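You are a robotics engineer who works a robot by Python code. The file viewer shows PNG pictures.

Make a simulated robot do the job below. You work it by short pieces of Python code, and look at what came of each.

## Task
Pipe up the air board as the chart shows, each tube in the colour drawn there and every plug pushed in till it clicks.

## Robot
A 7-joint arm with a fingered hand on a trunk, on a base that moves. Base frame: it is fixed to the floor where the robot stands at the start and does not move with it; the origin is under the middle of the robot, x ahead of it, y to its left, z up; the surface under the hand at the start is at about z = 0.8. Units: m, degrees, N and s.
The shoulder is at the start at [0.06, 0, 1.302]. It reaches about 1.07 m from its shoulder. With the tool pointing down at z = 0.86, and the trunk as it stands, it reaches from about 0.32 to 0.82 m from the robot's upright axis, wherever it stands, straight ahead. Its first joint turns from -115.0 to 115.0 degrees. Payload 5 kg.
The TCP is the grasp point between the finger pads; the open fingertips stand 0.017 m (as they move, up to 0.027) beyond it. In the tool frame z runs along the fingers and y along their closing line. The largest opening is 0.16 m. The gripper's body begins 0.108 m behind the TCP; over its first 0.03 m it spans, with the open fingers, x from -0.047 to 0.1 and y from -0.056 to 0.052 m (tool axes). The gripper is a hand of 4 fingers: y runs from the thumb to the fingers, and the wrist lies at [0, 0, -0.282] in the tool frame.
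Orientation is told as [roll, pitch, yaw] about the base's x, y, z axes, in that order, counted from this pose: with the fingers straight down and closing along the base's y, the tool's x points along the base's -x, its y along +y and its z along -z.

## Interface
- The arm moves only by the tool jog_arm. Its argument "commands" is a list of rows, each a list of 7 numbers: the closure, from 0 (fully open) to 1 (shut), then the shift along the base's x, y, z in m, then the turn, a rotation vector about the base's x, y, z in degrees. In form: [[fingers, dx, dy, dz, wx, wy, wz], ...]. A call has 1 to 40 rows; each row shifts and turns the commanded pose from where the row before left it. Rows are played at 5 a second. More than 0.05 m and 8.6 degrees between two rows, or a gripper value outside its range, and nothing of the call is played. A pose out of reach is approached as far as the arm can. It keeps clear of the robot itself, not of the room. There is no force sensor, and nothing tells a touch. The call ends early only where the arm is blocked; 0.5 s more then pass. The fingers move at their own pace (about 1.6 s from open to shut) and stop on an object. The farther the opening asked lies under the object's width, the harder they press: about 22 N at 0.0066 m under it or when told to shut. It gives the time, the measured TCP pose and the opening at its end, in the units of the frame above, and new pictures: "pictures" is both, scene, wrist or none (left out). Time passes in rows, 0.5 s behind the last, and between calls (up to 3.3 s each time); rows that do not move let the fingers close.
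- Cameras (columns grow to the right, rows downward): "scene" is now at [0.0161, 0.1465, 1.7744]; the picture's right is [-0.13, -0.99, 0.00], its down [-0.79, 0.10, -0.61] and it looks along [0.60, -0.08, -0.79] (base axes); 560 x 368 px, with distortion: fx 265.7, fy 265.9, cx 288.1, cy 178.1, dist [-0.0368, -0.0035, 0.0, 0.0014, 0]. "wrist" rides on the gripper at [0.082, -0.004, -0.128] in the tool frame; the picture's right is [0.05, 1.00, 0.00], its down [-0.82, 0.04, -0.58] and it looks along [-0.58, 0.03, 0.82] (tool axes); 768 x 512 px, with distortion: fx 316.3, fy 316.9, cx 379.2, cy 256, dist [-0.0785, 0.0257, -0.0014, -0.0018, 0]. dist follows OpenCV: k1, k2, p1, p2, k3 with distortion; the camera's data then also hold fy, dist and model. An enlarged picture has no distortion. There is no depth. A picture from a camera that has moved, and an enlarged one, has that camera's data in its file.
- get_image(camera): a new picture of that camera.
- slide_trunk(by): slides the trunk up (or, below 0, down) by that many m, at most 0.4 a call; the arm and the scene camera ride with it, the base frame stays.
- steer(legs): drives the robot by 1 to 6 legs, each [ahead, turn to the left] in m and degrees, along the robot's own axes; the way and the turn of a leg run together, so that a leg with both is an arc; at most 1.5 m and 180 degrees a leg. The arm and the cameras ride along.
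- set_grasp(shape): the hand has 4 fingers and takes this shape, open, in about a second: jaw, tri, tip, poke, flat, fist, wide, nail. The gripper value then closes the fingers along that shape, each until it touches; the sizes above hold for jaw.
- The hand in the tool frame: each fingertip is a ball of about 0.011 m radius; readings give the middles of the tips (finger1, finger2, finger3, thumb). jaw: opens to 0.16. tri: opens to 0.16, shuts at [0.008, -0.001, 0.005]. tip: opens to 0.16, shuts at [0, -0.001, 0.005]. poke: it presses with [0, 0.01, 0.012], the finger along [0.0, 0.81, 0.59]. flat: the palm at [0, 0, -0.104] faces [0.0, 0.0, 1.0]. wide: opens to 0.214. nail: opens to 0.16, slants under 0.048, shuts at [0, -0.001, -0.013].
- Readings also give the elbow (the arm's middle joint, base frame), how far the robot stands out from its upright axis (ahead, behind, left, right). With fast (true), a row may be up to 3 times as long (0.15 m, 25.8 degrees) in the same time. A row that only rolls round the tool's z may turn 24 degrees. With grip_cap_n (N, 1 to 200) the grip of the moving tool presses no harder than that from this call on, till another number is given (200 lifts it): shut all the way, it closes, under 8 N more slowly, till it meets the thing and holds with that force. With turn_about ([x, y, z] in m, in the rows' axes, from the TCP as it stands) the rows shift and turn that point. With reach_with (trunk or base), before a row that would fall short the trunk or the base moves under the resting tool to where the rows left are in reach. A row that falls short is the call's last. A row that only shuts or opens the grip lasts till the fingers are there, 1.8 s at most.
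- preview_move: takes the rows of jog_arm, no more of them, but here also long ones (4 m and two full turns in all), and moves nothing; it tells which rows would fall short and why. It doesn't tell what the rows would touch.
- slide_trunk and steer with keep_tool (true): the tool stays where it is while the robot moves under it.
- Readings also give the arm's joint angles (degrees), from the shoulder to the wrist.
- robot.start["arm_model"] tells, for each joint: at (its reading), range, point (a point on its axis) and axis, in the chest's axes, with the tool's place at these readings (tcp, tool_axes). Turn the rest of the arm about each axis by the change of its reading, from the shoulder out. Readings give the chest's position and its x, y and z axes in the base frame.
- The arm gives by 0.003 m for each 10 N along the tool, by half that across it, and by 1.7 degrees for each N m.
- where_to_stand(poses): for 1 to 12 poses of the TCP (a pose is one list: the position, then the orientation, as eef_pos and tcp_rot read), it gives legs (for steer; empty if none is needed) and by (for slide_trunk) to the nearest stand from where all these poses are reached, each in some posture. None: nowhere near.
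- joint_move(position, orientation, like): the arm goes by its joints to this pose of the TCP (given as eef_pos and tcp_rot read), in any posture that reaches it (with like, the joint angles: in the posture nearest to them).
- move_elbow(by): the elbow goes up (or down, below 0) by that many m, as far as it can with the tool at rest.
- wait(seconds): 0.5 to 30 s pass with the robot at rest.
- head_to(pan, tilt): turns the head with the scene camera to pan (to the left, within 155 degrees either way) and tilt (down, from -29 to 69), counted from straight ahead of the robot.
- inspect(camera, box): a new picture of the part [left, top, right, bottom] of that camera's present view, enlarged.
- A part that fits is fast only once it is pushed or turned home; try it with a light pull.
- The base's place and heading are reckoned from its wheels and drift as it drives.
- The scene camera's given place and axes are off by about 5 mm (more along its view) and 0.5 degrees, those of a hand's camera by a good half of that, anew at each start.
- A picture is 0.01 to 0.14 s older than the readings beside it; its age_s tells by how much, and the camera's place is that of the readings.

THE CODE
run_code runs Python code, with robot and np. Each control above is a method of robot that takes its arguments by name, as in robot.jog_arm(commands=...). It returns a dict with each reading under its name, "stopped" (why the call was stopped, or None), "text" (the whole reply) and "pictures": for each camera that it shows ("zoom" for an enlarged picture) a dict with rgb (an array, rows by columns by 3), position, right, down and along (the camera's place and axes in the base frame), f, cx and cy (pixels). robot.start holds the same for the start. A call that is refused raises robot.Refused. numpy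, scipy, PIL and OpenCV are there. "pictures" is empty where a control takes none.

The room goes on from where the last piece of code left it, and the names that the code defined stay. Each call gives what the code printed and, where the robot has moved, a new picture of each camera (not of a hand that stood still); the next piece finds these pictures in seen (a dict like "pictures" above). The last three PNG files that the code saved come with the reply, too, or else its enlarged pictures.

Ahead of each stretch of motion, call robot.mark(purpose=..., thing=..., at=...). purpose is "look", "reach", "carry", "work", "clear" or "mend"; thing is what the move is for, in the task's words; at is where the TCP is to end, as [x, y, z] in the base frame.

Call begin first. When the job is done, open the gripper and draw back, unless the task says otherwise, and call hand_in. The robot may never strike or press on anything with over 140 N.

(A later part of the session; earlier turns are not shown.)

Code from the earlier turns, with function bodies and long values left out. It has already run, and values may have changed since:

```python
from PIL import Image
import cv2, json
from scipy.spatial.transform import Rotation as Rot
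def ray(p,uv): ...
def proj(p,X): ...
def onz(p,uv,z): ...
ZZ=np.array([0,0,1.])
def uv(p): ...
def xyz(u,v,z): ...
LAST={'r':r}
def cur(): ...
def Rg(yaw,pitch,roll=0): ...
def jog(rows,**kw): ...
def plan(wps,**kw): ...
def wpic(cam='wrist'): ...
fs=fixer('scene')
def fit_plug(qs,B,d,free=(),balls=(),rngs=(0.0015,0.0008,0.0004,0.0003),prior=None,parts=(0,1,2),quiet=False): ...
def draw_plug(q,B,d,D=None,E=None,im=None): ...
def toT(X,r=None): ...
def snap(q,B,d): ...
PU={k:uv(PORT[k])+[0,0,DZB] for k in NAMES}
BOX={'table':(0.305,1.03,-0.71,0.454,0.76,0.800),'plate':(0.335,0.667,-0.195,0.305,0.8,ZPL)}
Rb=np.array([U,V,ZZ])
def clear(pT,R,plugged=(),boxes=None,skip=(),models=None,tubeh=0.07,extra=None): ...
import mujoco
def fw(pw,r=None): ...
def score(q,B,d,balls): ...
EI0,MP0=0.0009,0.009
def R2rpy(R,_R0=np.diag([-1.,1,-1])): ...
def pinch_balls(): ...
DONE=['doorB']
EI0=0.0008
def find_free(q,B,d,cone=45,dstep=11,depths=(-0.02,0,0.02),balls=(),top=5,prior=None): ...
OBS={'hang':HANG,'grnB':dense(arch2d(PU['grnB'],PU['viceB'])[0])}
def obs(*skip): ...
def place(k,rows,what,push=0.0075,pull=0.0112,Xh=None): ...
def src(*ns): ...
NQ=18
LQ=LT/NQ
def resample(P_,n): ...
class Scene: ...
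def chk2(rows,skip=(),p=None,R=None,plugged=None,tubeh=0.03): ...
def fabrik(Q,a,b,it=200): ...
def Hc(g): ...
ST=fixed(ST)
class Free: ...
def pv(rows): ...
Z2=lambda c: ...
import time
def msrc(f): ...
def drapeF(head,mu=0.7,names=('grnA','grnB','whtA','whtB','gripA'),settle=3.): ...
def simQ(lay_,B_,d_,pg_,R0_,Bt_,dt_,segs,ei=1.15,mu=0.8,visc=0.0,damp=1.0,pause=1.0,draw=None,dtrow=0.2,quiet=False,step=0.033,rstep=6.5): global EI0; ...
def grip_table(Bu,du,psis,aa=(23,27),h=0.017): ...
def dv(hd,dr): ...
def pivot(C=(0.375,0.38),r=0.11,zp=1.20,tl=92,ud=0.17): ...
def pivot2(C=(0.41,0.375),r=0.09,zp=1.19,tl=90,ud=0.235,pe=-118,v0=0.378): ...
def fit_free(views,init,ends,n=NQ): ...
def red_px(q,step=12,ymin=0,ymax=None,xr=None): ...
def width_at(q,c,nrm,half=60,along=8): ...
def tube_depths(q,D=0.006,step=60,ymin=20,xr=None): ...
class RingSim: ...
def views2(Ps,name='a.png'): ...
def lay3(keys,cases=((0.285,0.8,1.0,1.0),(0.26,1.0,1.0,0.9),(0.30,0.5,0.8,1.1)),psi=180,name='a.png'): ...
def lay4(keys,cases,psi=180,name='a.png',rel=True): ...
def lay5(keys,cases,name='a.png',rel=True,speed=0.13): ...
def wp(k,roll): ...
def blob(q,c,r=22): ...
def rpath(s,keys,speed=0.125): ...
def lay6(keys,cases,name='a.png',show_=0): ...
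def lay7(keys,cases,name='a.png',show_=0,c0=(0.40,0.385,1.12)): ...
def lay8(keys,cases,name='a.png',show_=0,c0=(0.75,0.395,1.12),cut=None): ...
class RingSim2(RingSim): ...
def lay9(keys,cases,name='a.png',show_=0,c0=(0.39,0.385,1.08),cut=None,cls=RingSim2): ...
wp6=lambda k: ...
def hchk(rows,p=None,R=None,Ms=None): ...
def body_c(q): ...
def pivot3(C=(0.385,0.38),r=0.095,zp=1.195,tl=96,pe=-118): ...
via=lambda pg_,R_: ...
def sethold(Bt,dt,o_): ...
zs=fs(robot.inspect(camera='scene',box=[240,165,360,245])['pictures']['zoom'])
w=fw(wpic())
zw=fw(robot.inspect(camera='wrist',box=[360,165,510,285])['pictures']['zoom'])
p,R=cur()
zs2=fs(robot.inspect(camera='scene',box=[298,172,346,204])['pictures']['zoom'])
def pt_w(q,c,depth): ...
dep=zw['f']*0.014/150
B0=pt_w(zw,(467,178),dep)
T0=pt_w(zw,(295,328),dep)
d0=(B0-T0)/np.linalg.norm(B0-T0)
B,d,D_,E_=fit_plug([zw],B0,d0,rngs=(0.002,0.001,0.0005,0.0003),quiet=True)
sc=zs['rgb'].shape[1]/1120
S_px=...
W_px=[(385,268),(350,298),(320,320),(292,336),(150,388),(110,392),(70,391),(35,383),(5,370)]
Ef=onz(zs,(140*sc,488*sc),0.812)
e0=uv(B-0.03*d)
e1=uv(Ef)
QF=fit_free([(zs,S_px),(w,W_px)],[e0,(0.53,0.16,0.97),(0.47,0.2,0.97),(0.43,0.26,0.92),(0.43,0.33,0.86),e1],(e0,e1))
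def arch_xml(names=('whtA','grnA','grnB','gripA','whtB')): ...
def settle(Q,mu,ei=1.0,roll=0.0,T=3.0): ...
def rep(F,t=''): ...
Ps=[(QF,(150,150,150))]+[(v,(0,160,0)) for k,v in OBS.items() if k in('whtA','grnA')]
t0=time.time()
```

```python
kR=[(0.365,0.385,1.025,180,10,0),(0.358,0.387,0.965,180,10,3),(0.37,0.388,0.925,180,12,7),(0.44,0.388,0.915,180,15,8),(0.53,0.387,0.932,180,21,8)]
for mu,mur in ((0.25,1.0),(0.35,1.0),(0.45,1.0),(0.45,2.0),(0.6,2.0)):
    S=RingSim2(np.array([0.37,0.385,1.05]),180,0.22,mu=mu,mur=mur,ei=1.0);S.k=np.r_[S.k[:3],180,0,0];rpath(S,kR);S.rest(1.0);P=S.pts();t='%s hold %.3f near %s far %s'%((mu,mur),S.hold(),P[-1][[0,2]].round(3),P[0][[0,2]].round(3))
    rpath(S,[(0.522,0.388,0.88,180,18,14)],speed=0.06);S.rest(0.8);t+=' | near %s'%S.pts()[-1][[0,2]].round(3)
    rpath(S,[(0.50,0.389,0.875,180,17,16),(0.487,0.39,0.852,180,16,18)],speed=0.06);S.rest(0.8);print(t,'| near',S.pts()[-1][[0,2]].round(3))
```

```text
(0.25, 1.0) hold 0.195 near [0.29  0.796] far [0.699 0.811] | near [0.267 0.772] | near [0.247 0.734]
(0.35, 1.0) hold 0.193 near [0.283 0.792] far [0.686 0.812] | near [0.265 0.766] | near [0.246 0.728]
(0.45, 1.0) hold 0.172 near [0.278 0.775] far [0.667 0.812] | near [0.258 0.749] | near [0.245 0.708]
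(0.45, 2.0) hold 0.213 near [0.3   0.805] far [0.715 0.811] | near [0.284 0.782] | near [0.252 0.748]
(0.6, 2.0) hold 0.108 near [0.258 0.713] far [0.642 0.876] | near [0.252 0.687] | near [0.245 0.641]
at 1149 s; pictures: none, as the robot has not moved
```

```python
class Park:
    def __init__(s,Q,pu,Ru,mu=0.4,mur=1.2,ei=1.0,rh=0.0034,roll=0.0003,dz=0.0):
        k=EI0*ei/LQ;F=lambda v:' '.join('%.6f'%x for x in v);G='contype="0" conaffinity="1"';w=arch_xml(('whtA','grnA','grnB','gripA'))
        for nm,b in BOX.items():
            if nm=='Pblk': continue
            w+='<geom type="box" pos="%s" size="%s" contype="1" conaffinity="0"/>'%(F([(b[0]+b[1])/2,(b[2]+b[3])/2,(b[4]+b[5])/2]),F([(b[1]-b[0])/2,(b[3]-b[2])/2,(b[5]-b[4])/2]))
        c=PU['P'];b=BOX['Pblk']
        for bb in([b[0],c[0]-rh,b[2],b[3]],[c[0]+rh,b[1],b[2],b[3]],[b[0],b[1],b[2],c[1]-rh],[b[0],b[1],c[1]+rh,b[3]]): w+='<geom type="box" pos="%f %f 0.8305" size="%f %f 0.0305" contype="1" conaffinity="0"/>'%((bb[0]+bb[1])/2,(bb[2]+bb[3])/2,(bb[1]-bb[0])/2,(bb[3]-bb[2])/2)
        for an in(45,135,225,315): w+='<geom type="box" pos="%f %f 0.8305" size="0.003 0.004 0.0305" euler="0 0 %d" contype="1" conaffinity="0"/>'%(c[0]+(rh+0.003)*np.cos(np.radians(an)),c[1]+(rh+0.003)*np.sin(np.radians(an)),an)
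        Q=fabrik(resample(Q,NQ),Q[0],Q[-1]);t0=(Q[1]-Q[0])/np.linalg.norm(Q[1]-Q[0]);q0=np.zeros(4);mujoco.mju_quatZ2Vec(q0,t0)
        pl=lambda sg:'<geom type="cylinder" fromto="0 0 %f 0 0 %f" size="0.007" mass="%g" %s/><geom type="capsule" fromto="0 0 %f 0 0 %f" size="0.0029" mass="1e-5" %s/>'%(sg*0.008,sg*0.03,MP0,G,sg*0.03,sg*0.0402,G)
        w+='<body name="r" pos="%s" quat="%s"><freejoint/>'%(F(Q[0]),F(q0))+pl(-1)
        for i in range(NQ): w+='<body name="t%d" pos="0 0 %f"><joint type="ball" stiffness="%g" damping="%g" armature="4e-6"/><geom type="capsule" fromto="0 0 0 0 0 %f" size="0.003" mass="%g" %s/>'%(i,LQ if i else 0,k*(1 if i else 2),k*0.04,LQ,0.03*LQ,G)
        w+='<body name="t%d" pos="0 0 %f"><joint type="ball" stiffness="%g" damping="%g" armature="4e-6"/>'%(NQ,LQ,2*k,k*0.04)+pl(1)+'</body>'*(NQ+2)
        qh=np.roll(Rot.from_matrix(Ru).as_quat(),1);H='contype="1" conaffinity="0" friction="%f 0.002 %f" priority="1" mass="0.1"'%(mur,roll);hs=''
        for pts_ in(([-0.002,-0.010,0.004],[-0.002,-0.025,-0.02],[-0.002,-0.05,-0.054],[-0.002,-0.035,-0.105]),([-0.002,0.007,0.006],[-0.002,0.022,-0.016],[-0.002,0.045,-0.05],[-0.002,0.035,-0.105])):
            for a_,b_ in zip(pts_[:-1],pts_[1:]): hs+='<geom type="capsule" fromto="%s %s" size="0.0115" %s/>'%(F(a_),F(b_),H)
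        w+='<body name="h" pos="%s" quat="%s"><freejoint/>%s<geom type="box" pos="0 0 -0.13" size="0.047 0.055 0.025" %s/></body><body name="m" mocap="true" pos="%s" quat="%s"/>'%(F(pu),F(qh),hs,H,F(pu),F(qh))
        s.m=mujoco.MjModel.from_xml_string('<mujoco><option timestep="0.002" integrator="implicitfast" viscosity="0.1" cone="elliptic" impratio="10" jacobian="sparse"/><default><geom solref="0.005 1" solimp="0.99 0.999 0.001" condim="6" friction="%f 0.001 %f"/></default><worldbody>%s</worldbody><equality><weld body1="m" body2="h" solref="0.005 1"/></equality></mujoco>'%(mu,roll,w));s.d=mujoco.MjData(s.m)
        Fr=Rot.from_quat(np.roll(q0,-1)).as_matrix();Q=np.vstack([Q,2*Q[-1]-Q[-2]])
        for i in range(NQ+1):
            t_=Fr.T@(Q[i+1]-Q[i]);t_/=np.linalg.norm(t_);ax=np.cross(ZZ,t_);rr=Rot.from_rotvec(ax/(np.linalg.norm(ax)+1e-12)*np.arctan2(np.linalg.norm(ax),t_[2]));s.d.qpos[7+4*i:11+4*i]=np.roll(rr.as_quat(),1);Fr=Fr@rr.as_matrix()
        s.rest(1.0);s.m.opt.viscosity=0.02;s.rest(0.5)
    rest=Free.rest;pts=Free.pts;go=Scene.go;release=RingSim.release;hold=RingSim.hold
    def mv(s,dp,rv=(0,0,0),speed=0.05):
        R=Rot.from_rotvec(rv,degrees=True).as_matrix()@Rot.from_quat(np.roll(s.d.mocap_quat[0],-1)).as_matrix();s.go(s.d.mocap_pos[0]+np.array(dp),R,max(np.linalg.norm(dp)/speed,np.linalg.norm(rv)/25,0.2));s.rest(0.4)
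    def tip(s): P=s.pts();return P[0]+(P[0]-P[1])/0.03*0.0129
p,R=cur();pu0,Ru0=uv(p),Rb@R;t0=time.time();Ps=[(QF,(150,150,150))]+[(v,(0,160,0)) for k,v in OBS.items() if k in('whtA','grnA')]
for mu,col in ((0.3,(255,0,0)),(0.4,(0,0,255)),(0.5,(200,0,200))):
    S=Park(QF+[0,0,0.002],pu0,Ru0,mu=mu);Ps.append((rep(S,'held %.1f'%mu),col));S.release();S.rest(3);Ps.append((rep(S,'   let go'),col))
views2(Ps);print(time.time()-t0)
```

```text
held 0.3 B [0.628 0.126 0.893] head -17 droop 46 top [0.51  0.176 0.975] other [0.509 0.415 0.807]
   let go B [0.731 0.089 0.807] head -32 droop 7 top [0.641 0.145 0.816] other [0.468 0.5   0.783]
held 0.4 B [0.628 0.126 0.892] head -18 droop 47 top [0.51  0.175 0.975] other [0.51  0.412 0.807]
   let go B [0.713 0.081 0.807] head -36 droop 14 top [0.63  0.143 0.828] other [0.457 0.504 0.781]
held 0.5 B [0.628 0.125 0.892] head -18 droop 47 top [0.51  0.174 0.976] other [0.51  0.411 0.807]
   let go B [0.689 0.09  0.807] head -41 droop 19 top [0.612 0.159 0.831] other [0.443 0.514 0.759]
8.914381265640259
at 1149 s; pictures: a.png
```

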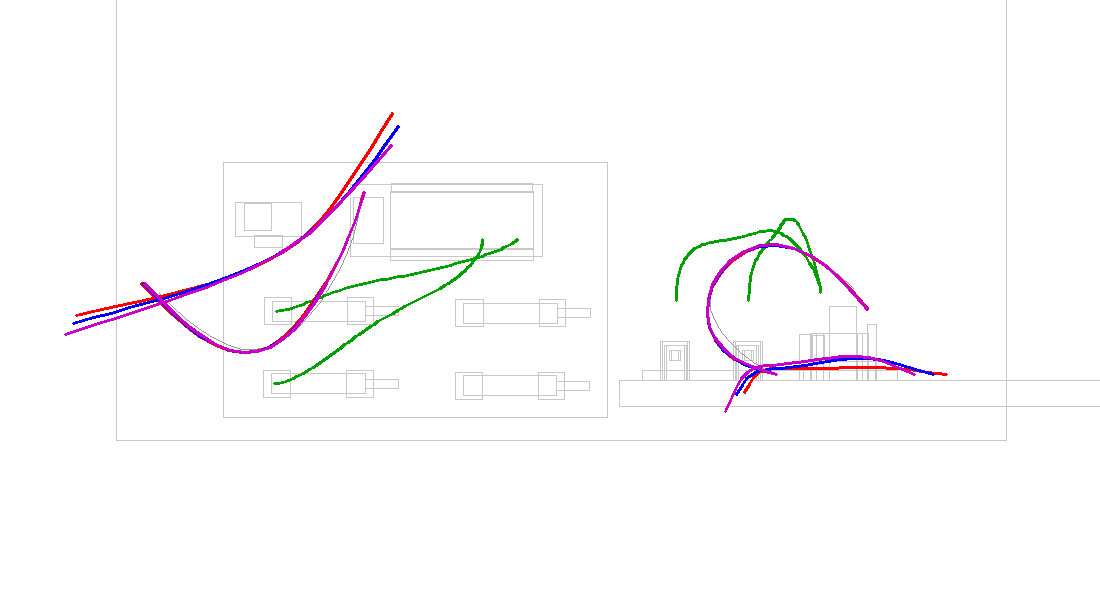

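```python
r=robot.get_image(camera='scene'); r2=robot.get_image(camera='wrist')
from PIL import Image
Image.fromarray(r['pictures']['scene']['rgb']).resize((1120,736)).save('s.png')
Image.fromarray(r2['pictures']['wrist']['rgb']).save('w.png')
print(r2['text'][:1500])
import inspect as _i
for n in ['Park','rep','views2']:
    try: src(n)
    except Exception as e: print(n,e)
```

```text
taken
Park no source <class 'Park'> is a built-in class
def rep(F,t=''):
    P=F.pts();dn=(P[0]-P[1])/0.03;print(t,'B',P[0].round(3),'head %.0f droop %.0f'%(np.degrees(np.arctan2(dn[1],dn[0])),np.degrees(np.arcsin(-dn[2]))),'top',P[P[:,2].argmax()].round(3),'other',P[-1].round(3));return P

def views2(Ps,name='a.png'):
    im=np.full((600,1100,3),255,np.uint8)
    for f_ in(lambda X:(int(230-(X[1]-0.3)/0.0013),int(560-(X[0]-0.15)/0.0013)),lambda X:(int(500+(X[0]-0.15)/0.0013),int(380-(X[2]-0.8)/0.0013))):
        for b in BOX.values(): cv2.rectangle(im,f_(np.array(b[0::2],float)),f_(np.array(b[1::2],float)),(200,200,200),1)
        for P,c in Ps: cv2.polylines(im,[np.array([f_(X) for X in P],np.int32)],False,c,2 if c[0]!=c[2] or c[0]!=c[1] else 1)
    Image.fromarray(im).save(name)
at 1151 s; pictures: s.png, w.png
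```

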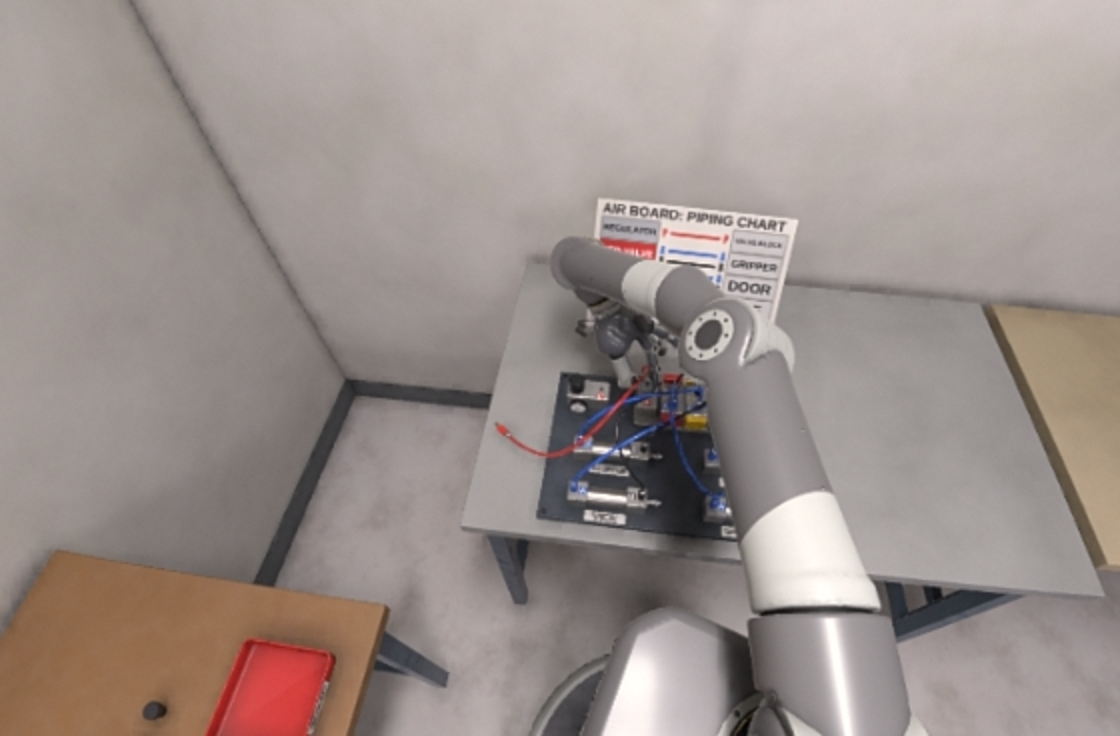

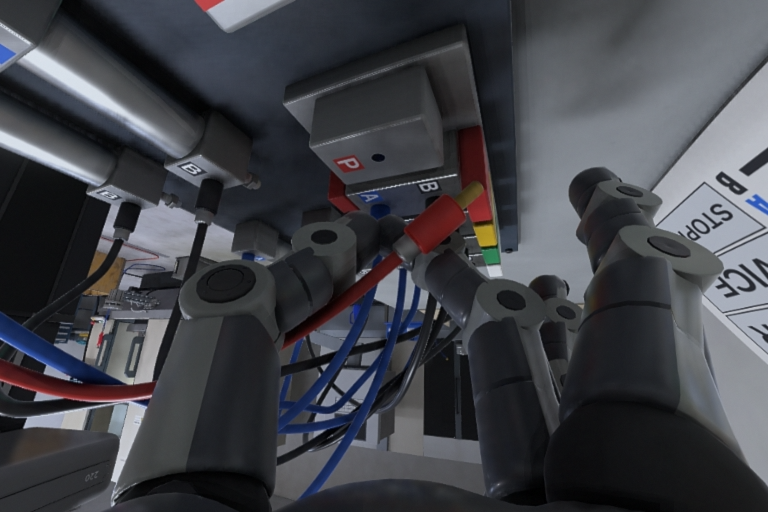

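```python
import inspect as _i,time,copy
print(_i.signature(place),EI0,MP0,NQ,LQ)
p_,R_=cur();print(uv(p_),pu0,np.abs(Rb@R_-Ru0).max())
print({k:(np.round(v[np.argmax(v[:,2])],3)) for k,v in OBS.items()} if isinstance(OBS,dict) else type(OBS))
def seat(S,back=0.001,verbose=True):
    Hh=PU['P']
    for it in range(5):
        P=S.pts();dn=(P[0]-P[1])/0.03;hd=dn*[1,1,0];hd/=np.linalg.norm(hd)
        e=Hh+[0,0,0.004]-back*hd-S.tip()
        if np.linalg.norm(e)<0.0005: break
        S.mv(e*(0.8 if it==0 else 1))
    if verbose: rep(S,'above');print(' ring',S.d.mocap_pos[0].round(3),S.hold())
t0=time.time()
S=Park(QF+[0,0,0.002],pu0,Ru0);P0=rep(S,'start');seat(S);P1=S.pts()
S.mv([0,0,-0.006]);rep(S,'down');print(((S.tip()-PU['P'])*1e3).round(1))
S.mv([0.003,0,-0.002]);P2=rep(S,'fwd');print(((S.tip()-PU['P'])*1e3).round(1))
S.release();S.rest(3);P3=rep(S,'rel');print(((S.tip()-PU['P'])*1e3).round(1),time.time()-t0)
views2([(P0,(255,150,150)),(P2,(255,0,0)),(P3,(0,160,0))]+[(v,(0,0,255)) for k,v in OBS.items() if k in('whtA','whtB','grnA','grnB')])
```

```text
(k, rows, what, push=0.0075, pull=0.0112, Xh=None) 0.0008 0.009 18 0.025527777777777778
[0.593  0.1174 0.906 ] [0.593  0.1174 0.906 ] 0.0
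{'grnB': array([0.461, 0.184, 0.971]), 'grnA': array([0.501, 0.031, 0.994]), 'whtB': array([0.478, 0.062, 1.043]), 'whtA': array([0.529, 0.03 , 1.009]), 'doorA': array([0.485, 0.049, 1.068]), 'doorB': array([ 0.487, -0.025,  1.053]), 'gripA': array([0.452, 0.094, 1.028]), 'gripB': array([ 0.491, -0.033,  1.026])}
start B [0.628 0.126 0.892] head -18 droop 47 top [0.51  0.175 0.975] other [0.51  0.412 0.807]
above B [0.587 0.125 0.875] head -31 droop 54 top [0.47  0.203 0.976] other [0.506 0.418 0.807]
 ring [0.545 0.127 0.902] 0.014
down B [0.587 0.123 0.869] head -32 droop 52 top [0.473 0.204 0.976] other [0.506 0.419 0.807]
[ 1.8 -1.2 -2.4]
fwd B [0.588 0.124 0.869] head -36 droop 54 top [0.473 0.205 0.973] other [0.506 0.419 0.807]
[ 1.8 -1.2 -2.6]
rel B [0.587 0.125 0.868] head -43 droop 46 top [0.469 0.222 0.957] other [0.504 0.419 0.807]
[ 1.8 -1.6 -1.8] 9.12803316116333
at 1151 s; pictures: a.png
```

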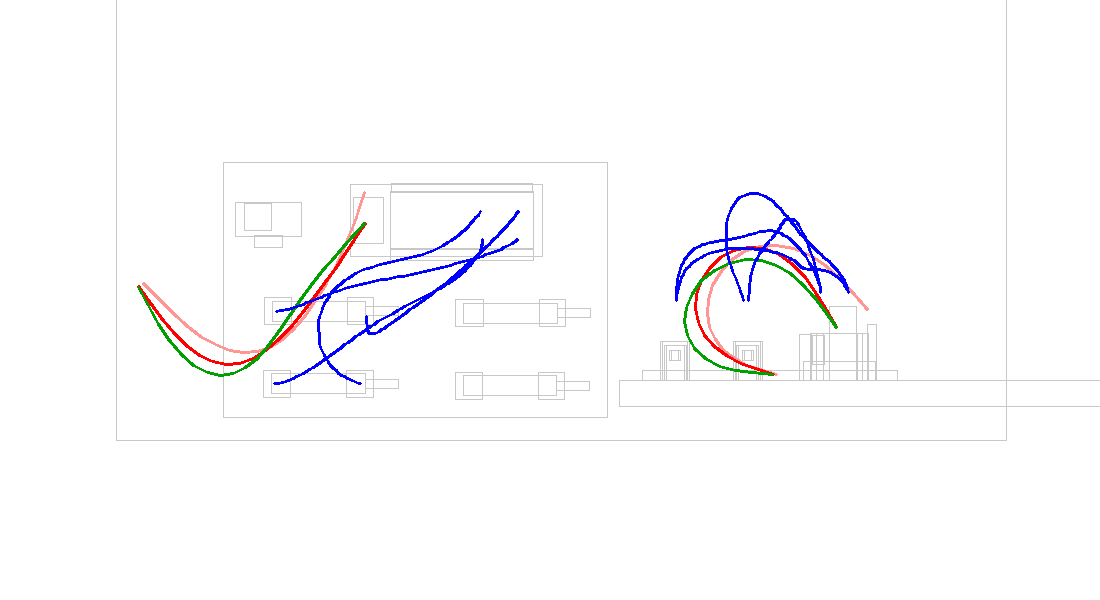

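```python
def st(S,t=''):
    P=S.pts();dn=(P[0]-P[1])/0.03;print(t,'ring',S.d.mocap_pos[0].round(3),'hold',S.hold(),'tip',((S.tip()-PU['P'])*1e3).round(1),'head %.0f droop %.0f'%(np.degrees(np.arctan2(dn[1],dn[0])),np.degrees(np.arcsin(-dn[2]))),'other',P[-1].round(3));return P,dn
def vault(S,n=16,step=0.004,inw=0.0006):
    for i in range(n):
        P=S.pts();dn=(P[0]-P[1])/0.03;ax=np.cross(dn,-ZZ);s_=np.linalg.norm(ax)
        if S.tip()[2]<PU['P'][2]-0.009: break
        t=np.cross(ax/s_,-dn)
        S.mv(t*step+dn*inw);st(S,str(i))
S=Park(QF+[0,0,0.002],pu0,Ru0);seat(S);S.mv([0,0,-0.006]);S.mv([0.003,0,-0.002]);P2,_=st(S);vault(S);P3=S.pts()
S.release();S.rest(3);P4,_=st(S,'rel')
views2([(P2,(255,150,150)),(P3,(255,0,0)),(P4,(0,160,0))]+[(v,(0,0,255)) for k,v in OBS.items() if k in('whtA','whtB','grnA','grnB')])
```

```text
above B [0.587 0.125 0.875] head -31 droop 54 top [0.47  0.203 0.976] other [0.506 0.418 0.807]
 ring [0.545 0.127 0.902] 0.014
 ring [0.548 0.127 0.894] hold 0.01 tip [ 1.8 -1.2 -2.6] head -36 droop 54 other [0.506 0.419 0.807]
0 ring [0.551 0.125 0.896] hold 0.01 tip [ 1.7 -1.  -3. ] head -34 droop 58 other [0.505 0.419 0.807]
1 ring [0.554 0.123 0.898] hold 0.009 tip [ 1.7 -0.9 -3.3] head -31 droop 60 other [0.505 0.419 0.807]
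2 ring [0.558 0.121 0.899] hold 0.009 tip [ 1.6 -0.9 -3.5] head -29 droop 61 other [0.505 0.42  0.807]
3 ring [0.561 0.119 0.901] hold 0.009 tip [ 1.6 -0.8 -3.6] head -27 droop 62 other [0.505 0.42  0.807]
4 ring [0.564 0.117 0.902] hold 0.008 tip [ 1.6 -0.8 -3.9] head -26 droop 64 other [0.505 0.42  0.807]
5 ring [0.568 0.115 0.903] hold 0.008 tip [ 1.4 -0.7 -4.4] head -26 droop 67 other [0.505 0.42  0.807]
6 ring [0.571 0.114 0.904] hold 0.008 tip [ 1.3 -0.6 -5. ] head -26 droop 70 other [0.504 0.421 0.807]
7 ring [0.575 0.112 0.905] hold 0.008 tip [ 1.2 -0.5 -5.8] head -27 droop 74 other [0.504 0.421 0.807]
8 ring [0.578 0.11  0.906] hold 0.009 tip [ 1.  -0.5 -6.6] head -27 droop 78 other [0.504 0.421 0.807]
9 ring [0.582 0.108 0.906] hold 0.009 tip [ 0.9 -0.4 -7.4] head -28 droop 81 other [0.505 0.421 0.807]
10 ring [0.586 0.106 0.906] hold 0.009 tip [ 0.7 -0.3 -8.3] head -30 droop 84 other [0.505 0.421 0.807]
11 ring [0.589 0.104 0.906] hold 0.01 tip [ 0.6 -0.3 -9.2] head -33 droop 88 other [0.505 0.421 0.807]
rel ring [0.589 0.104 0.906] hold 0.012 tip [  0.8  -0.3 -12. ] head -23 droop 83 other [0.505 0.421 0.807]
at 1151 s; pictures: a.png
```

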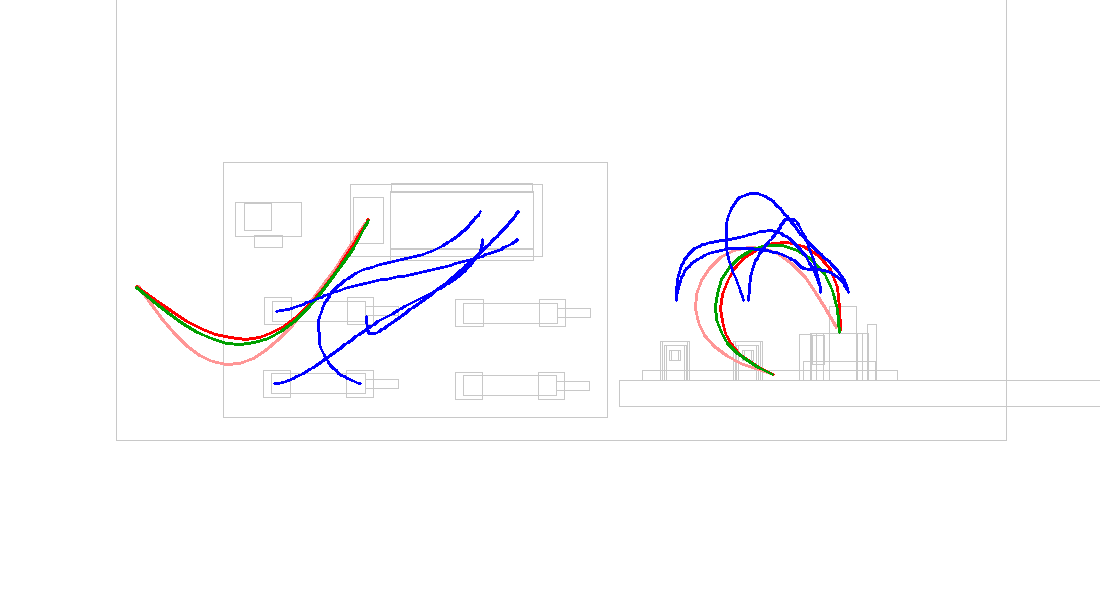

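```python
def vault(S,n=10,step=0.008,inw=0.0012,verbose=False):
    for i in range(n):
        P=S.pts();dn=(P[0]-P[1])/0.03;ax=np.cross(dn,-ZZ);s_=np.linalg.norm(ax)
        if s_<0.08 or np.linalg.norm((S.tip()-PU['P'])[:2])>0.008: break
        t=np.cross(ax/s_,-dn)
        S.mv(t*step+dn*inw)
        if verbose: st(S,str(i))
t0=time.time()
for kw in(dict(mur=0.6),dict(mur=2.0),dict(ei=1.3,mu=0.3),dict(ei=0.8,mu=0.6),dict(rh=0.0031),dict(mu=1.0,rh=0.0032)):
    S=Park(QF+[0,0,0.002],pu0,Ru0,**kw);print(kw);seat(S,verbose=False);st(S,'above');S.mv([0,0,-0.006]);S.mv([0.003,0,-0.002]);st(S,'seat');vault(S);st(S,'vault');S.release();S.rest(2);st(S,'rel')
    if time.time()-t0>100: break
T_=obs();H1=Hc(1.0);A_=np.vstack(list(H1.values()))
for pu in([0.593,0.117,0.906],[0.545,0.127,0.902],[0.548,0.127,0.892],[0.568,0.115,0.9],[0.589,0.104,0.904]):
    pu=np.array(pu);print(pu,clear(pu,R_,DONE,models=[H1]),int(1e3*(np.linalg.norm((pu+A_[:,:3]@Ru0.T)[:,None]-T_[None],axis=2).min(1)-A_[:,3]).min()))
```

```text
{'mur': 0.6}
above ring [0.488 0.118 0.904] hold 0.052 tip [11.3 17.9 13.6] head -12 droop 56 other [0.497 0.41  0.807]
seat ring [0.491 0.118 0.896] hold 0.039 tip [ 4.9 12.2  2.1] head -18 droop 59 other [0.498 0.409 0.807]
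vault ring [0.491 0.118 0.896] hold 0.039 tip [ 4.9 12.2  2.1] head -18 droop 59 other [0.498 0.409 0.807]
rel ring [0.491 0.118 0.896] hold 0.126 tip [117.  -28.9 -58.1] head -36 droop 17 other [0.445 0.515 0.763]
{'mur': 2.0}
above ring [0.553 0.122 0.897] hold 0.002 tip [-0.7  0.4  4. ] head -29 droop 53 other [0.508 0.416 0.807]
seat ring [0.556 0.122 0.889] hold 0.002 tip [ 2.  -1.3 -3.4] head -35 droop 53 other [0.507 0.417 0.807]
vault ring [0.596 0.098 0.899] hold 0.003 tip [ 0.  -0.  -8.9] head 156 droop 87 other [0.507 0.418 0.807]
rel ring [0.596 0.098 0.899] hold 0.005 tip [  0.8  -0.3 -12. ] head -23 droop 83 other [0.506 0.418 0.807]
{'ei': 1.3, 'mu': 0.3}
above ring [0.548 0.111 0.888] hold 0.002 tip [-1.4  0.   3.7] head -9 droop 48 other [0.458 0.498 0.753]
seat ring [0.551 0.111 0.88 ] hold 0.001 tip [ 2.4 -0.2 -1.9] head -11 droop 46 other [0.459 0.497 0.751]
vault ring [0.595 0.104 0.894] hold 0.0 tip [-0.1 -0.4 -7.6] head -169 droop 86 other [0.462 0.483 0.774]
rel ring [0.595 0.104 0.894] hold 0.0 tip [  0.3  -0.8 -11.9] head -69 droop 83 other [0.467 0.499 0.736]
{'ei': 0.8, 'mu': 0.6}
above ring [0.538 0.126 0.907] hold 0.022 tip [-1.6 -1.3  0.6] head -31 droop 58 other [0.509 0.41  0.807]
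seat ring [0.541 0.126 0.899] hold 0.018 tip [ 1.6 -1.1 -2.9] head -32 droop 57 other [0.509 0.41  0.807]
vault ring [0.591 0.103 0.912] hold 0.016 tip [ 0.4 -0.2 -9.3] head -179 droop 89 other [0.509 0.411 0.807]
rel ring [0.591 0.103 0.912] hold 0.016 tip [  0.8  -0.3 -12. ] head -20 droop 84 other [0.508 0.411 0.807]
{'rh': 0.0031}
above ring [0.545 0.127 0.902] hold 0.014 tip [0.8 0.3 3.3] head -31 droop 54 other [0.506 0.418 0.807]
seat ring [0.548 0.127 0.894] hold 0.01 tip [ 1.5 -1.  -1.8] head -36 droop 54 other [0.506 0.419 0.807]
vault ring [0.588 0.104 0.907] hold 0.008 tip [ 0.3 -0.2 -6.1] head -34 droop 87 other [0.505 0.42  0.807]
rel ring [0.588 0.104 0.907] hold 0.009 tip [ 0.4 -0.2 -7.6] head -22 droop 85 other [0.505 0.42  0.807]
{'mu': 1.0, 'rh': 0.0032}
above ring [0.505 0.097 0.905] hold 0.047 tip [30.9  6.1 40.8] head -9 droop 44 other [0.506 0.392 0.807]
seat ring [0.508 0.097 0.897] hold 0.02 tip [14.9 -5.  24.7] head -18 droop 54 other [0.507 0.39  0.807]
vault ring [0.508 0.097 0.897] hold 0.02 tip [14.9 -5.  24.7] head -18 droop 54 other [0.507 0.39  0.807]
rel ring [0.508 0.097 0.897] hold 0.012 tip [ -6.9 -37.1  16.5] head -41 droop 56 other [0.509 0.389 0.807]
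[0.593 0.117 0.906] (np.float64(0.026488222112583053), 'f2', 'plug redB') 30
[0.545 0.127 0.902] (np.float64(-0.003461315963261908), 'f3', 'plug redB') 3
[0.548 0.127 0.892] (np.float64(-0.0004751101261051393), 'f3', 'plug redB') 4
[0.568 0.115 0.9  ] (np.float64(0.014137111970126013), 'f1', 'bcap') 14
[0.589 0.104 0.904] (np.float64(0.014283856330434294), 'f2', 'plug redB') 18
at 1151 s; pictures: none, as the robot has not moved
```

```python
def tclr(pu,R,H=None):
    A=np.vstack(list((H or H1).values()));return int(1e3*(np.linalg.norm((np.array(pu)+A[:,:3]@(Rb@R).T)[:,None]-T_[None],axis=2).min(1)-A[:,3]).min())
for psi in(244,250,256):
  for lean in(36,44):
    R=Rg(psi+18,-lean);print(psi,lean,np.round(R2rpy(R),1),[(int(1e3*clear(np.array(pu),R,DONE,models=[H1])[0]),clear(np.array(pu),R,DONE,models=[H1])[1][:3],tclr(pu,R)) for pu in([0.53,0.125,0.9],[0.545,0.127,0.902],[0.548,0.118,0.886],[0.568,0.113,0.895],[0.592,0.102,0.9])])
for psi,lean in((250,36),(250,44),(256,44)):
    S=Park(QF+[0,0,0.002],pu0,Ru0,mur=1.5);rv=Rot.from_matrix(Rb@Rg(psi+18,-lean)@Ru0.T).as_rotvec(degrees=True);S.mv([-0.03,0,-0.003],rv);print(psi,lean);seat(S,verbose=False);st(S,'above');S.mv([0,0,-0.006]);S.mv([0.003,0,-0.002]);st(S,'seat');vault(S);st(S,'vault');S.release();S.rest(2);st(S,'rel')
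```

```text
244 36 [  0. -36. -98.] [(-8, 'f3', -7), (-3, 'f3', 2), (-3, 'f1', 0), (13, 'f1', 17), (10, 'f2', 15)]
244 44 [  0. -44. -98.] [(-9, 'f3', -6), (-1, 'f3', 4), (-6, 'f1', 5), (12, 'f1', 25), (10, 'f2', 14)]
250 36 [  0. -36. -92.] [(-10, 'f3', -5), (4, 'f3', 6), (0, 'f3', 7), (17, 'f1', 12), (11, 'f2', 16)]
250 44 [  0. -44. -92.] [(-9, 'f3', -3), (5, 'f3', 11), (3, 'f1', 10), (13, 'cam', 20), (11, 'f2', 15)]
256 36 [ -0. -36. -86.] [(-1, 'f3', -3), (12, 'f3', 3), (8, 'f3', 10), (19, 'f2', 7), (13, 'f2', 11)]
256 44 [  0. -44. -86.] [(0, 'f3', 2), (13, 'f3', 10), (4, 'cam', 17), (13, 'cam', 15), (12, 'f2', 17)]
250 36
above ring [0.559 0.119 0.901] hold 0.003 tip [-0.6  0.2  4. ] head -26 droop 57 other [0.509 0.414 0.807]
seat ring [0.562 0.119 0.893] hold 0.003 tip [ 2. -1. -4.] head -30 droop 58 other [0.509 0.415 0.807]
vault ring [0.597 0.101 0.901] hold 0.006 tip [ 0.3 -0.3 -9.1] head -164 droop 89 other [0.508 0.416 0.807]
rel ring [0.597 0.101 0.901] hold 0.006 tip [  0.8  -0.3 -11.9] head -22 droop 83 other [0.508 0.416 0.807]
250 44
above ring [0.551 0.128 0.91 ] hold 0.016 tip [-0.7  0.6  3.9] head -32 droop 54 other [0.507 0.416 0.807]
seat ring [0.554 0.128 0.902] hold 0.015 tip [ 1.8 -1.2 -2.5] head -36 droop 52 other [0.507 0.416 0.807]
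vault ring [0.592 0.102 0.913] hold 0.018 tip [ 0.4 -0.2 -9.9] head 170 droop 90 other [0.507 0.419 0.807]
rel ring [0.592 0.102 0.913] hold 0.017 tip [  0.8  -0.3 -12. ] head -22 droop 83 other [0.506 0.419 0.807]
256 44
above ring [0.558 0.125 0.907] hold 0.009 tip [-0.8  0.6  4. ] head -30 droop 55 other [0.508 0.416 0.807]
seat ring [0.561 0.125 0.899] hold 0.008 tip [ 1.8 -1.1 -2.6] head -35 droop 53 other [0.507 0.416 0.807]
vault ring [0.593 0.103 0.909] hold 0.012 tip [ 0.6 -0.3 -8.7] head -48 droop 88 other [0.507 0.418 0.807]
rel ring [0.593 0.103 0.909] hold 0.013 tip [  0.8  -0.3 -12. ] head -22 droop 83 other [0.506 0.418 0.807]
at 1151 s; pictures: none, as the robot has not moved
```

```python
R1=Rg(252+18,-40);p1=xyz(0.562,0.120,0.902)
rows=plan([(p1,R1,1)],step=0.008,rstep=2.5)
ok=pv(rows);chk2(rows)
def seeA(B,d,box=None,name='fit.png'):
    q=fw(robot.inspect(camera='wrist',box=box or [300,130,540,290])['pictures']['zoom']);balls=pinch_balls();best=None
    for mode in(0,1,2):
        try:
            if mode==2: s,B_,d_,E_=find_free(q,B,d,cone=22,depths=(-0.01,0,0.01),balls=balls)
            else:
                B_,d_,D_,E_=fit_plug([q],snap(q,B,d) if mode else B,d,balls=balls,rngs=(0.003,0.0016,0.0008,0.0004,0.0003),quiet=True);s=score(q,B_,d_,balls)
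        except Exception as e: print(mode,e);continue
        if best is None or s>best[0]: best=(s,B_,d_,E_)
        if best[0]>92: break
    s,B,d,E_=best;du=Rb@d;Image.fromarray(draw_plug(q,B,d,None,E_[0])).save(name)
    print('sc %.0f B'%s,uv(B),'head %.0f droop %.0f'%(np.degrees(np.arctan2(du[1],du[0])),np.degrees(np.arcsin(-du[2]))),'tip-P mm',((uv(B+0.0129*d)-PU['P'])*1e3).round(1),'ring',uv(cur()[0]));return B,d,q
print(uv(B),Rb@d)
if ok:
    Bt=toT(B);dt=cur()[1].T@d
    robot.mark(purpose='mend',thing='bring the slipped red plug back over port P in the finger ring',at=list(map(float,p1)))
    jog(rows,grip_cap_n=22)
    p,R=cur();B,d,q=seeA(p+R@Bt,R@dt)
```

```text
5 every row is in reach
 rigid 28 29 25 20 18 ('f1', 'bcap')
[0.6322 0.1284 0.9001] [ 0.7751 -0.0478 -0.63  ]
t 1154.6 stop None uvz [0.5621 0.1198 0.9015] rot [0.2, -40.1, -90.4] open 0.0 q [-21.8, 81.0, 42.5, 60.1, 150.2, -115.2, -70.8] chest [-0.0755, 0.0001, 1.2819]
sc 95 B [0.608  0.1194 0.8699] head -18 droop 48 tip-P mm [24.3 -3.6 -0.7] ring [0.5621 0.1198 0.9015]
at 1155 s; pictures: scene, wrist, fit.png
```

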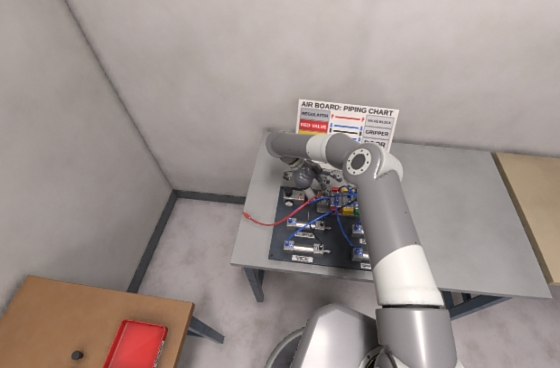

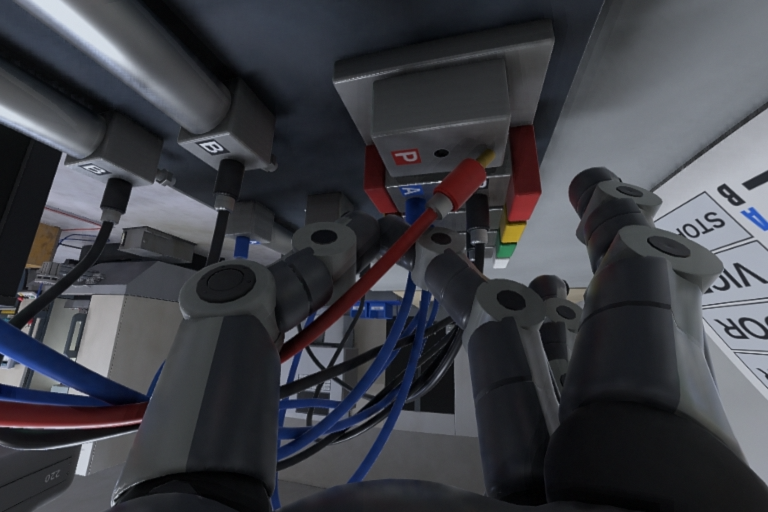

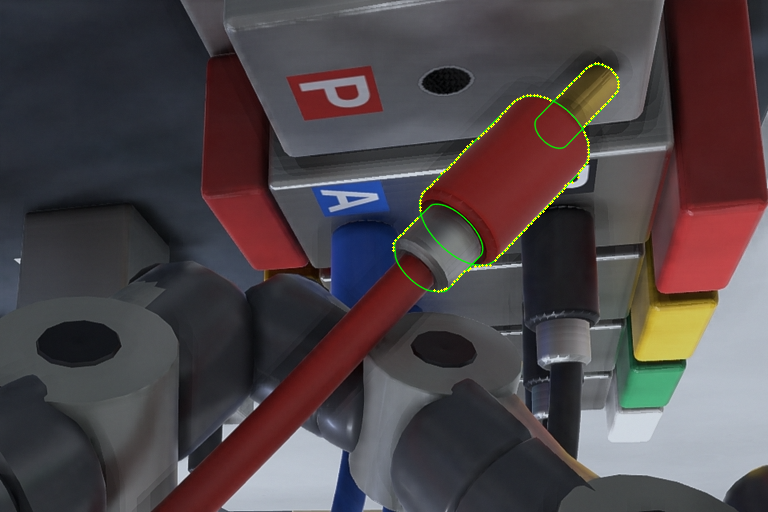

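```python
zs=fs(robot.inspect(camera='scene',box=[225,165,365,258])['pictures']['zoom']);ws=fw(robot.get_image(camera='wrist')['pictures']['wrist'])
pu1=uv(cur()[0]);Ru1=Rb@cur()[1];B1,d1=B.copy(),d.copy()
ims=zs['rgb'].copy();imw=ws['rgb'].copy()
for mur,mu,ei,c in((0.6,0.4,1,(0,255,0)),(0.9,0.4,1,(255,255,0)),(1.2,0.4,1,(0,255,255)),(1.0,0.5,1.2,(255,0,255))):
    S=Park(QF+[0,0,0.002],pu0,Ru0,mur=mur,mu=mu,ei=ei);st(S,'0');S.go(np.array(pu1),Ru1,1.0);S.rest(2);P,_=st(S,str((mur,mu,ei)))
    W=np.array([xyz(*x) for x in P])
    cv2.polylines(ims,[proj(zs,W).astype(np.int32)],False,c,1);cv2.polylines(imw,[proj(ws,W[:9]).astype(np.int32)],False,c,1)
Image.fromarray(ims).save('a.png');Image.fromarray(imw).save('b.png')
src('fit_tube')
```

```text
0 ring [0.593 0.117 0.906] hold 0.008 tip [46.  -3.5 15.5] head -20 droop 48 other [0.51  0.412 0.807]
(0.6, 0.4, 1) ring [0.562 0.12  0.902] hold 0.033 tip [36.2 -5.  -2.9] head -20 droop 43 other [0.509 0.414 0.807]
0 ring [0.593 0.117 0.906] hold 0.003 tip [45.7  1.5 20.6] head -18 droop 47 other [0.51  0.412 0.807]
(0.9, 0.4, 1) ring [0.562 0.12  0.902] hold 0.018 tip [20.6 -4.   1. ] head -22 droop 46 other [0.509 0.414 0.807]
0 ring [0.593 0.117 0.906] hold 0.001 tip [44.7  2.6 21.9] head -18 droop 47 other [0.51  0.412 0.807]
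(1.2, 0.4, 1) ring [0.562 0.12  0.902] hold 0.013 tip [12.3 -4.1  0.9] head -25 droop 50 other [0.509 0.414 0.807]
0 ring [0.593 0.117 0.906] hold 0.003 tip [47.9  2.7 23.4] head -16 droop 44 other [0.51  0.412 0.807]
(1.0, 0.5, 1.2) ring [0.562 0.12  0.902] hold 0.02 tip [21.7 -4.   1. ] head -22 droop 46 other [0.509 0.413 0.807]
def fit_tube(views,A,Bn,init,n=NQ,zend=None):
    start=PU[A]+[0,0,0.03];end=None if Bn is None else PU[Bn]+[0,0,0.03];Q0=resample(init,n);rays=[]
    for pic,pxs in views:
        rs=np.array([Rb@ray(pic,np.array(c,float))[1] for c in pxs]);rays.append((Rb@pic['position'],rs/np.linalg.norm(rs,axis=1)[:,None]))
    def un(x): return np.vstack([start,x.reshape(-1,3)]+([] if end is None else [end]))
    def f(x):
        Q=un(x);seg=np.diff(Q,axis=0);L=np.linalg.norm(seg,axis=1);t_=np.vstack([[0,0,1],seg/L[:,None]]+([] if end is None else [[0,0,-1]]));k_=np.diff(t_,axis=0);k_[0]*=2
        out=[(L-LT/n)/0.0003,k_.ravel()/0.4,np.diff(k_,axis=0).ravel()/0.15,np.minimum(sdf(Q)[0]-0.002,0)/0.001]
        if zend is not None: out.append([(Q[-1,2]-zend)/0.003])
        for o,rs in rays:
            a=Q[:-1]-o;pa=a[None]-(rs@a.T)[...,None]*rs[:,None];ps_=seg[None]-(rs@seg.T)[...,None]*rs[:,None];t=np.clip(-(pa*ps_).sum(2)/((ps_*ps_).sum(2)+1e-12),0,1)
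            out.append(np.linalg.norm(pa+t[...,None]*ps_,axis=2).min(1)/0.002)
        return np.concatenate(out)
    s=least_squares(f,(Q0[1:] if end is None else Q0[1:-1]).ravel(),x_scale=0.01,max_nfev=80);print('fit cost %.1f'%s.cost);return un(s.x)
at 1155 s; pictures: a.png, b.png
```

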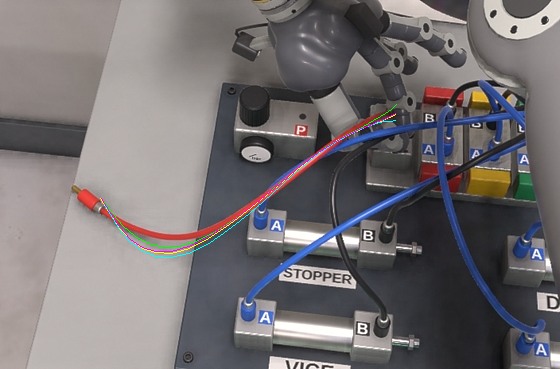

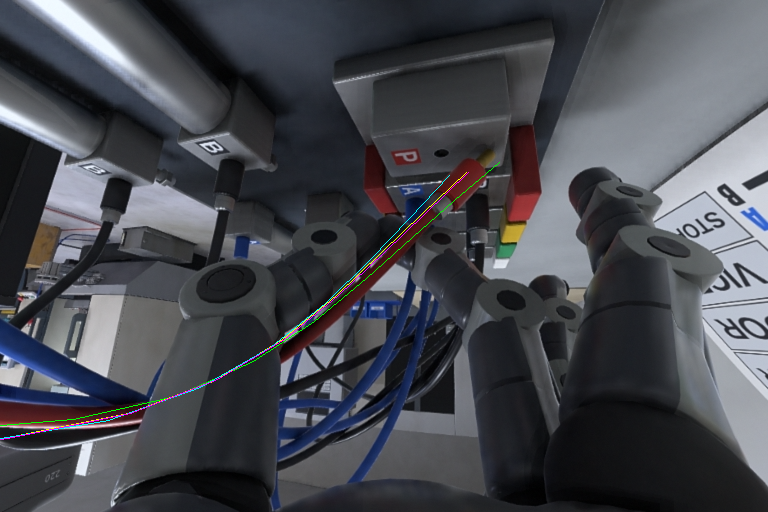

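```python
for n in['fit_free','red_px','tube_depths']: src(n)
print(QF.round(3))
Image.fromarray(zs['rgb']).resize((1120,740)).save('a.png')
```

```text
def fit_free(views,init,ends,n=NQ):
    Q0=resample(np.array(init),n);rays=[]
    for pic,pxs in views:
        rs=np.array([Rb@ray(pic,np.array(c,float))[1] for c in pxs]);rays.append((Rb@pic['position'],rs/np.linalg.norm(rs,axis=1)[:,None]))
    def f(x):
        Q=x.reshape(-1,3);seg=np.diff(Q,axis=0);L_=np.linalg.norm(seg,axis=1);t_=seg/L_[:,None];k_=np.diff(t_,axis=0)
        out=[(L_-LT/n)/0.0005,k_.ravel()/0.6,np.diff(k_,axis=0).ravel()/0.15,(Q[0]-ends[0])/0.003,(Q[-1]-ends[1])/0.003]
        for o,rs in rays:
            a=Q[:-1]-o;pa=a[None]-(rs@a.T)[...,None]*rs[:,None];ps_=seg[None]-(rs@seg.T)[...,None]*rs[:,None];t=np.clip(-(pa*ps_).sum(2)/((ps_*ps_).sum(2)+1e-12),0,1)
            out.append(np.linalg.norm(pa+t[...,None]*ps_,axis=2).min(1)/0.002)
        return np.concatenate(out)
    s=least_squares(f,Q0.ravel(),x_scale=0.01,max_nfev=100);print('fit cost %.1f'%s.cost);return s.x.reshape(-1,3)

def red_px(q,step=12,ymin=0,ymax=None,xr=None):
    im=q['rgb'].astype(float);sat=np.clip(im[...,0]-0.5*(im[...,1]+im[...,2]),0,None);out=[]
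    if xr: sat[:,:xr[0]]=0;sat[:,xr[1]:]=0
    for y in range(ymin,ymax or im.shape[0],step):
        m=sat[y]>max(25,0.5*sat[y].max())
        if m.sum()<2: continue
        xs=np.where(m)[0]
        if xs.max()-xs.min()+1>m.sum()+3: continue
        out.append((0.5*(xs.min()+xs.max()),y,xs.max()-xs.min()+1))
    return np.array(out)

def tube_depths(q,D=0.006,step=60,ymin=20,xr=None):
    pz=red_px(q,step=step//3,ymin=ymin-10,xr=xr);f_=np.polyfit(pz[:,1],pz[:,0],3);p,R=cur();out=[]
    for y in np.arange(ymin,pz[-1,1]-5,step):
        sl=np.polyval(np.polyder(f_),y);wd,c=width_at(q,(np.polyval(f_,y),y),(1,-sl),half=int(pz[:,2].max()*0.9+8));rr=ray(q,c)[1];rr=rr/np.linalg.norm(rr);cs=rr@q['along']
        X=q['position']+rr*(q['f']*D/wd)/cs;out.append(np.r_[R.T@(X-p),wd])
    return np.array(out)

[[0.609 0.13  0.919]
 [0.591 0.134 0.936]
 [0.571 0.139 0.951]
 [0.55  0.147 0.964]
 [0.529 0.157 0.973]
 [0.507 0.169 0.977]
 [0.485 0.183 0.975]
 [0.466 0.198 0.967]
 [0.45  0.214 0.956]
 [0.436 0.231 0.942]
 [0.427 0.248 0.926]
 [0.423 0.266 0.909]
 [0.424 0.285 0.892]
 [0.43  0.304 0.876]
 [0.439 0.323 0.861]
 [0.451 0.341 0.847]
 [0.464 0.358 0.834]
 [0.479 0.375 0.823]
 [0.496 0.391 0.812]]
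at 1155 s; pictures: a.png
```

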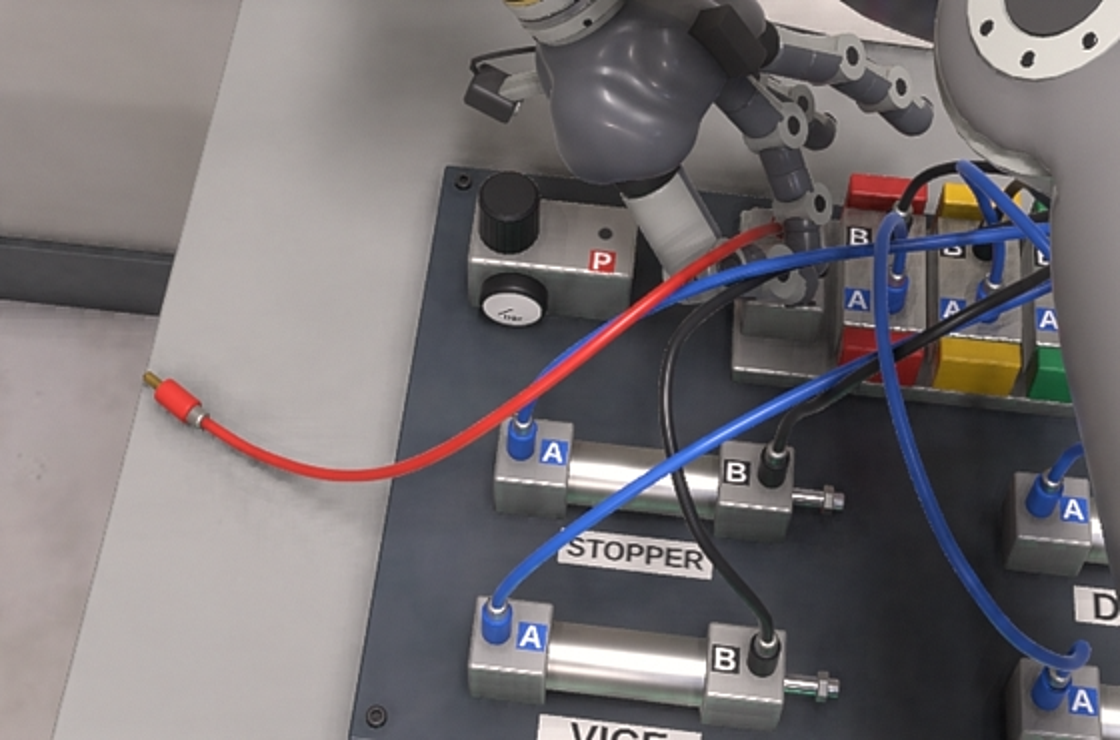

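```python
pxs=np.array([(205,424),(240,449),(290,470),(350,476),(400,470),(450,447),(500,416),(550,380),(600,340),(650,299),(700,264),(750,237),(778,228)])/2
pxw=[(425,222),(395,253),(360,290),(320,330),(290,350),(140,415),(80,418),(10,414)]
cB=uv(onz(zs,np.array([201,419])/2,0.8095));tB=uv(onz(zs,np.array([146,376])/2,0.803));print(cB,tB,np.linalg.norm(cB-tB))
cA=uv(B-0.03*d)+[0.0005,0.002,0.0015]
QG=fit_free([(zs,pxs),(ws,pxw)],QF,(cA,cB));print(QG.round(3))
for kw in(dict(mur=0.9,mu=0.4),dict(mur=0.9,mu=0.3),dict(mur=1.0,mu=0.35,ei=1.2)):
    S=Park(QG+[0,0,0.002],np.array(pu1),Ru1,**kw);print(kw);st(S,'0');S.rest(2);st(S,'rest')
```

```text
[0.4948 0.4112 0.8095] [0.5199 0.4462 0.803 ] 0.043614930666010285
fit cost 2.4
[[0.589 0.128 0.893]
 [0.574 0.133 0.913]
 [0.558 0.139 0.932]
 [0.542 0.149 0.95 ]
 [0.524 0.161 0.963]
 [0.505 0.176 0.971]
 [0.486 0.193 0.972]
 [0.469 0.211 0.967]
 [0.454 0.23  0.957]
 [0.442 0.248 0.944]
 [0.434 0.267 0.929]
 [0.43  0.286 0.912]
 [0.431 0.305 0.895]
 [0.435 0.324 0.879]
 [0.443 0.343 0.864]
 [0.453 0.361 0.849]
 [0.465 0.379 0.835]
 [0.479 0.395 0.822]
 [0.494 0.411 0.809]]
{'mur': 0.9, 'mu': 0.4}
0 ring [0.562 0.12  0.902] hold 0.018 tip [22.6 -1.8  0.9] head -23 droop 51 other [0.498 0.437 0.807]
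rest ring [0.562 0.12  0.902] hold 0.018 tip [22.6 -1.8  0.9] head -23 droop 51 other [0.498 0.437 0.807]
{'mur': 0.9, 'mu': 0.3}
0 ring [0.562 0.12  0.902] hold 0.018 tip [22.8 -1.9  0.9] head -23 droop 50 other [0.498 0.444 0.807]
rest ring [0.562 0.12  0.902] hold 0.02 tip [22.8 -1.9  0.9] head -23 droop 50 other [0.498 0.444 0.807]
{'mur': 1.0, 'mu': 0.35, 'ei': 1.2}
0 ring [0.562 0.12  0.902] hold 0.018 tip [22.8 -1.3  0.8] head -23 droop 51 other [0.494 0.445 0.806]
rest ring [0.562 0.12  0.902] hold 0.02 tip [23.  -1.2  0.9] head -22 droop 51 other [0.494 0.446 0.806]
at 1155 s; pictures: none, as the robot has not moved
```

```python
t0=time.time()
KW=(dict(mur=0.9,mu=0.4),dict(mur=0.8,mu=0.25,ei=1.2))
for kw in KW:
  for mv_ in([-0.025,0,0.0],[-0.02,0,0.012],[-0.008,0,0.025],[-0.02,0.008,0.02]):
    S=Park(QG+[0,0,0.002],np.array(pu1),Ru1,**kw);S.mv(mv_,speed=0.025);S.rest(1);st(S,str(mv_))
print(time.time()-t0)
```

```text
[-0.025, 0, 0.0] ring [0.537 0.12  0.902] hold 0.021 tip [ 0.7 -0.4 -0.5] head -20 droop 50 other [0.501 0.435 0.807]
[-0.02, 0, 0.012] ring [0.542 0.12  0.914] hold 0.021 tip [-9.5 -5.   0.6] head -28 droop 59 other [0.498 0.437 0.807]
[-0.008, 0, 0.025] ring [0.554 0.12  0.926] hold 0.023 tip [13.1 -0.5 19.2] head -19 droop 54 other [0.494 0.44  0.807]
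[-0.02, 0.008, 0.02] ring [0.542 0.128 0.922] hold 0.024 tip [-4.8  3.5  8.3] head -26 droop 57 other [0.497 0.439 0.807]
[-0.025, 0, 0.0] ring [0.537 0.12  0.902] hold 0.017 tip [-6.6  7.3  0.9] head -5 droop 48 other [0.45  0.477 0.772]
[-0.02, 0, 0.012] ring [0.542 0.12  0.914] hold 0.017 tip [-5.7  1.6  7.8] head -19 droop 57 other [0.456 0.475 0.778]
[-0.008, 0, 0.025] ring [0.554 0.12  0.926] hold 0.02 tip [15.6  4.4 26.3] head -14 droop 52 other [0.45  0.469 0.785]
[-0.02, 0.008, 0.02] ring [0.542 0.128 0.922] hold 0.02 tip [ 4.3 12.9 21.8] head -14 droop 52 other [0.454 0.476 0.778]
27.31368088722229
at 1155 s; pictures: none, as the robot has not moved
```

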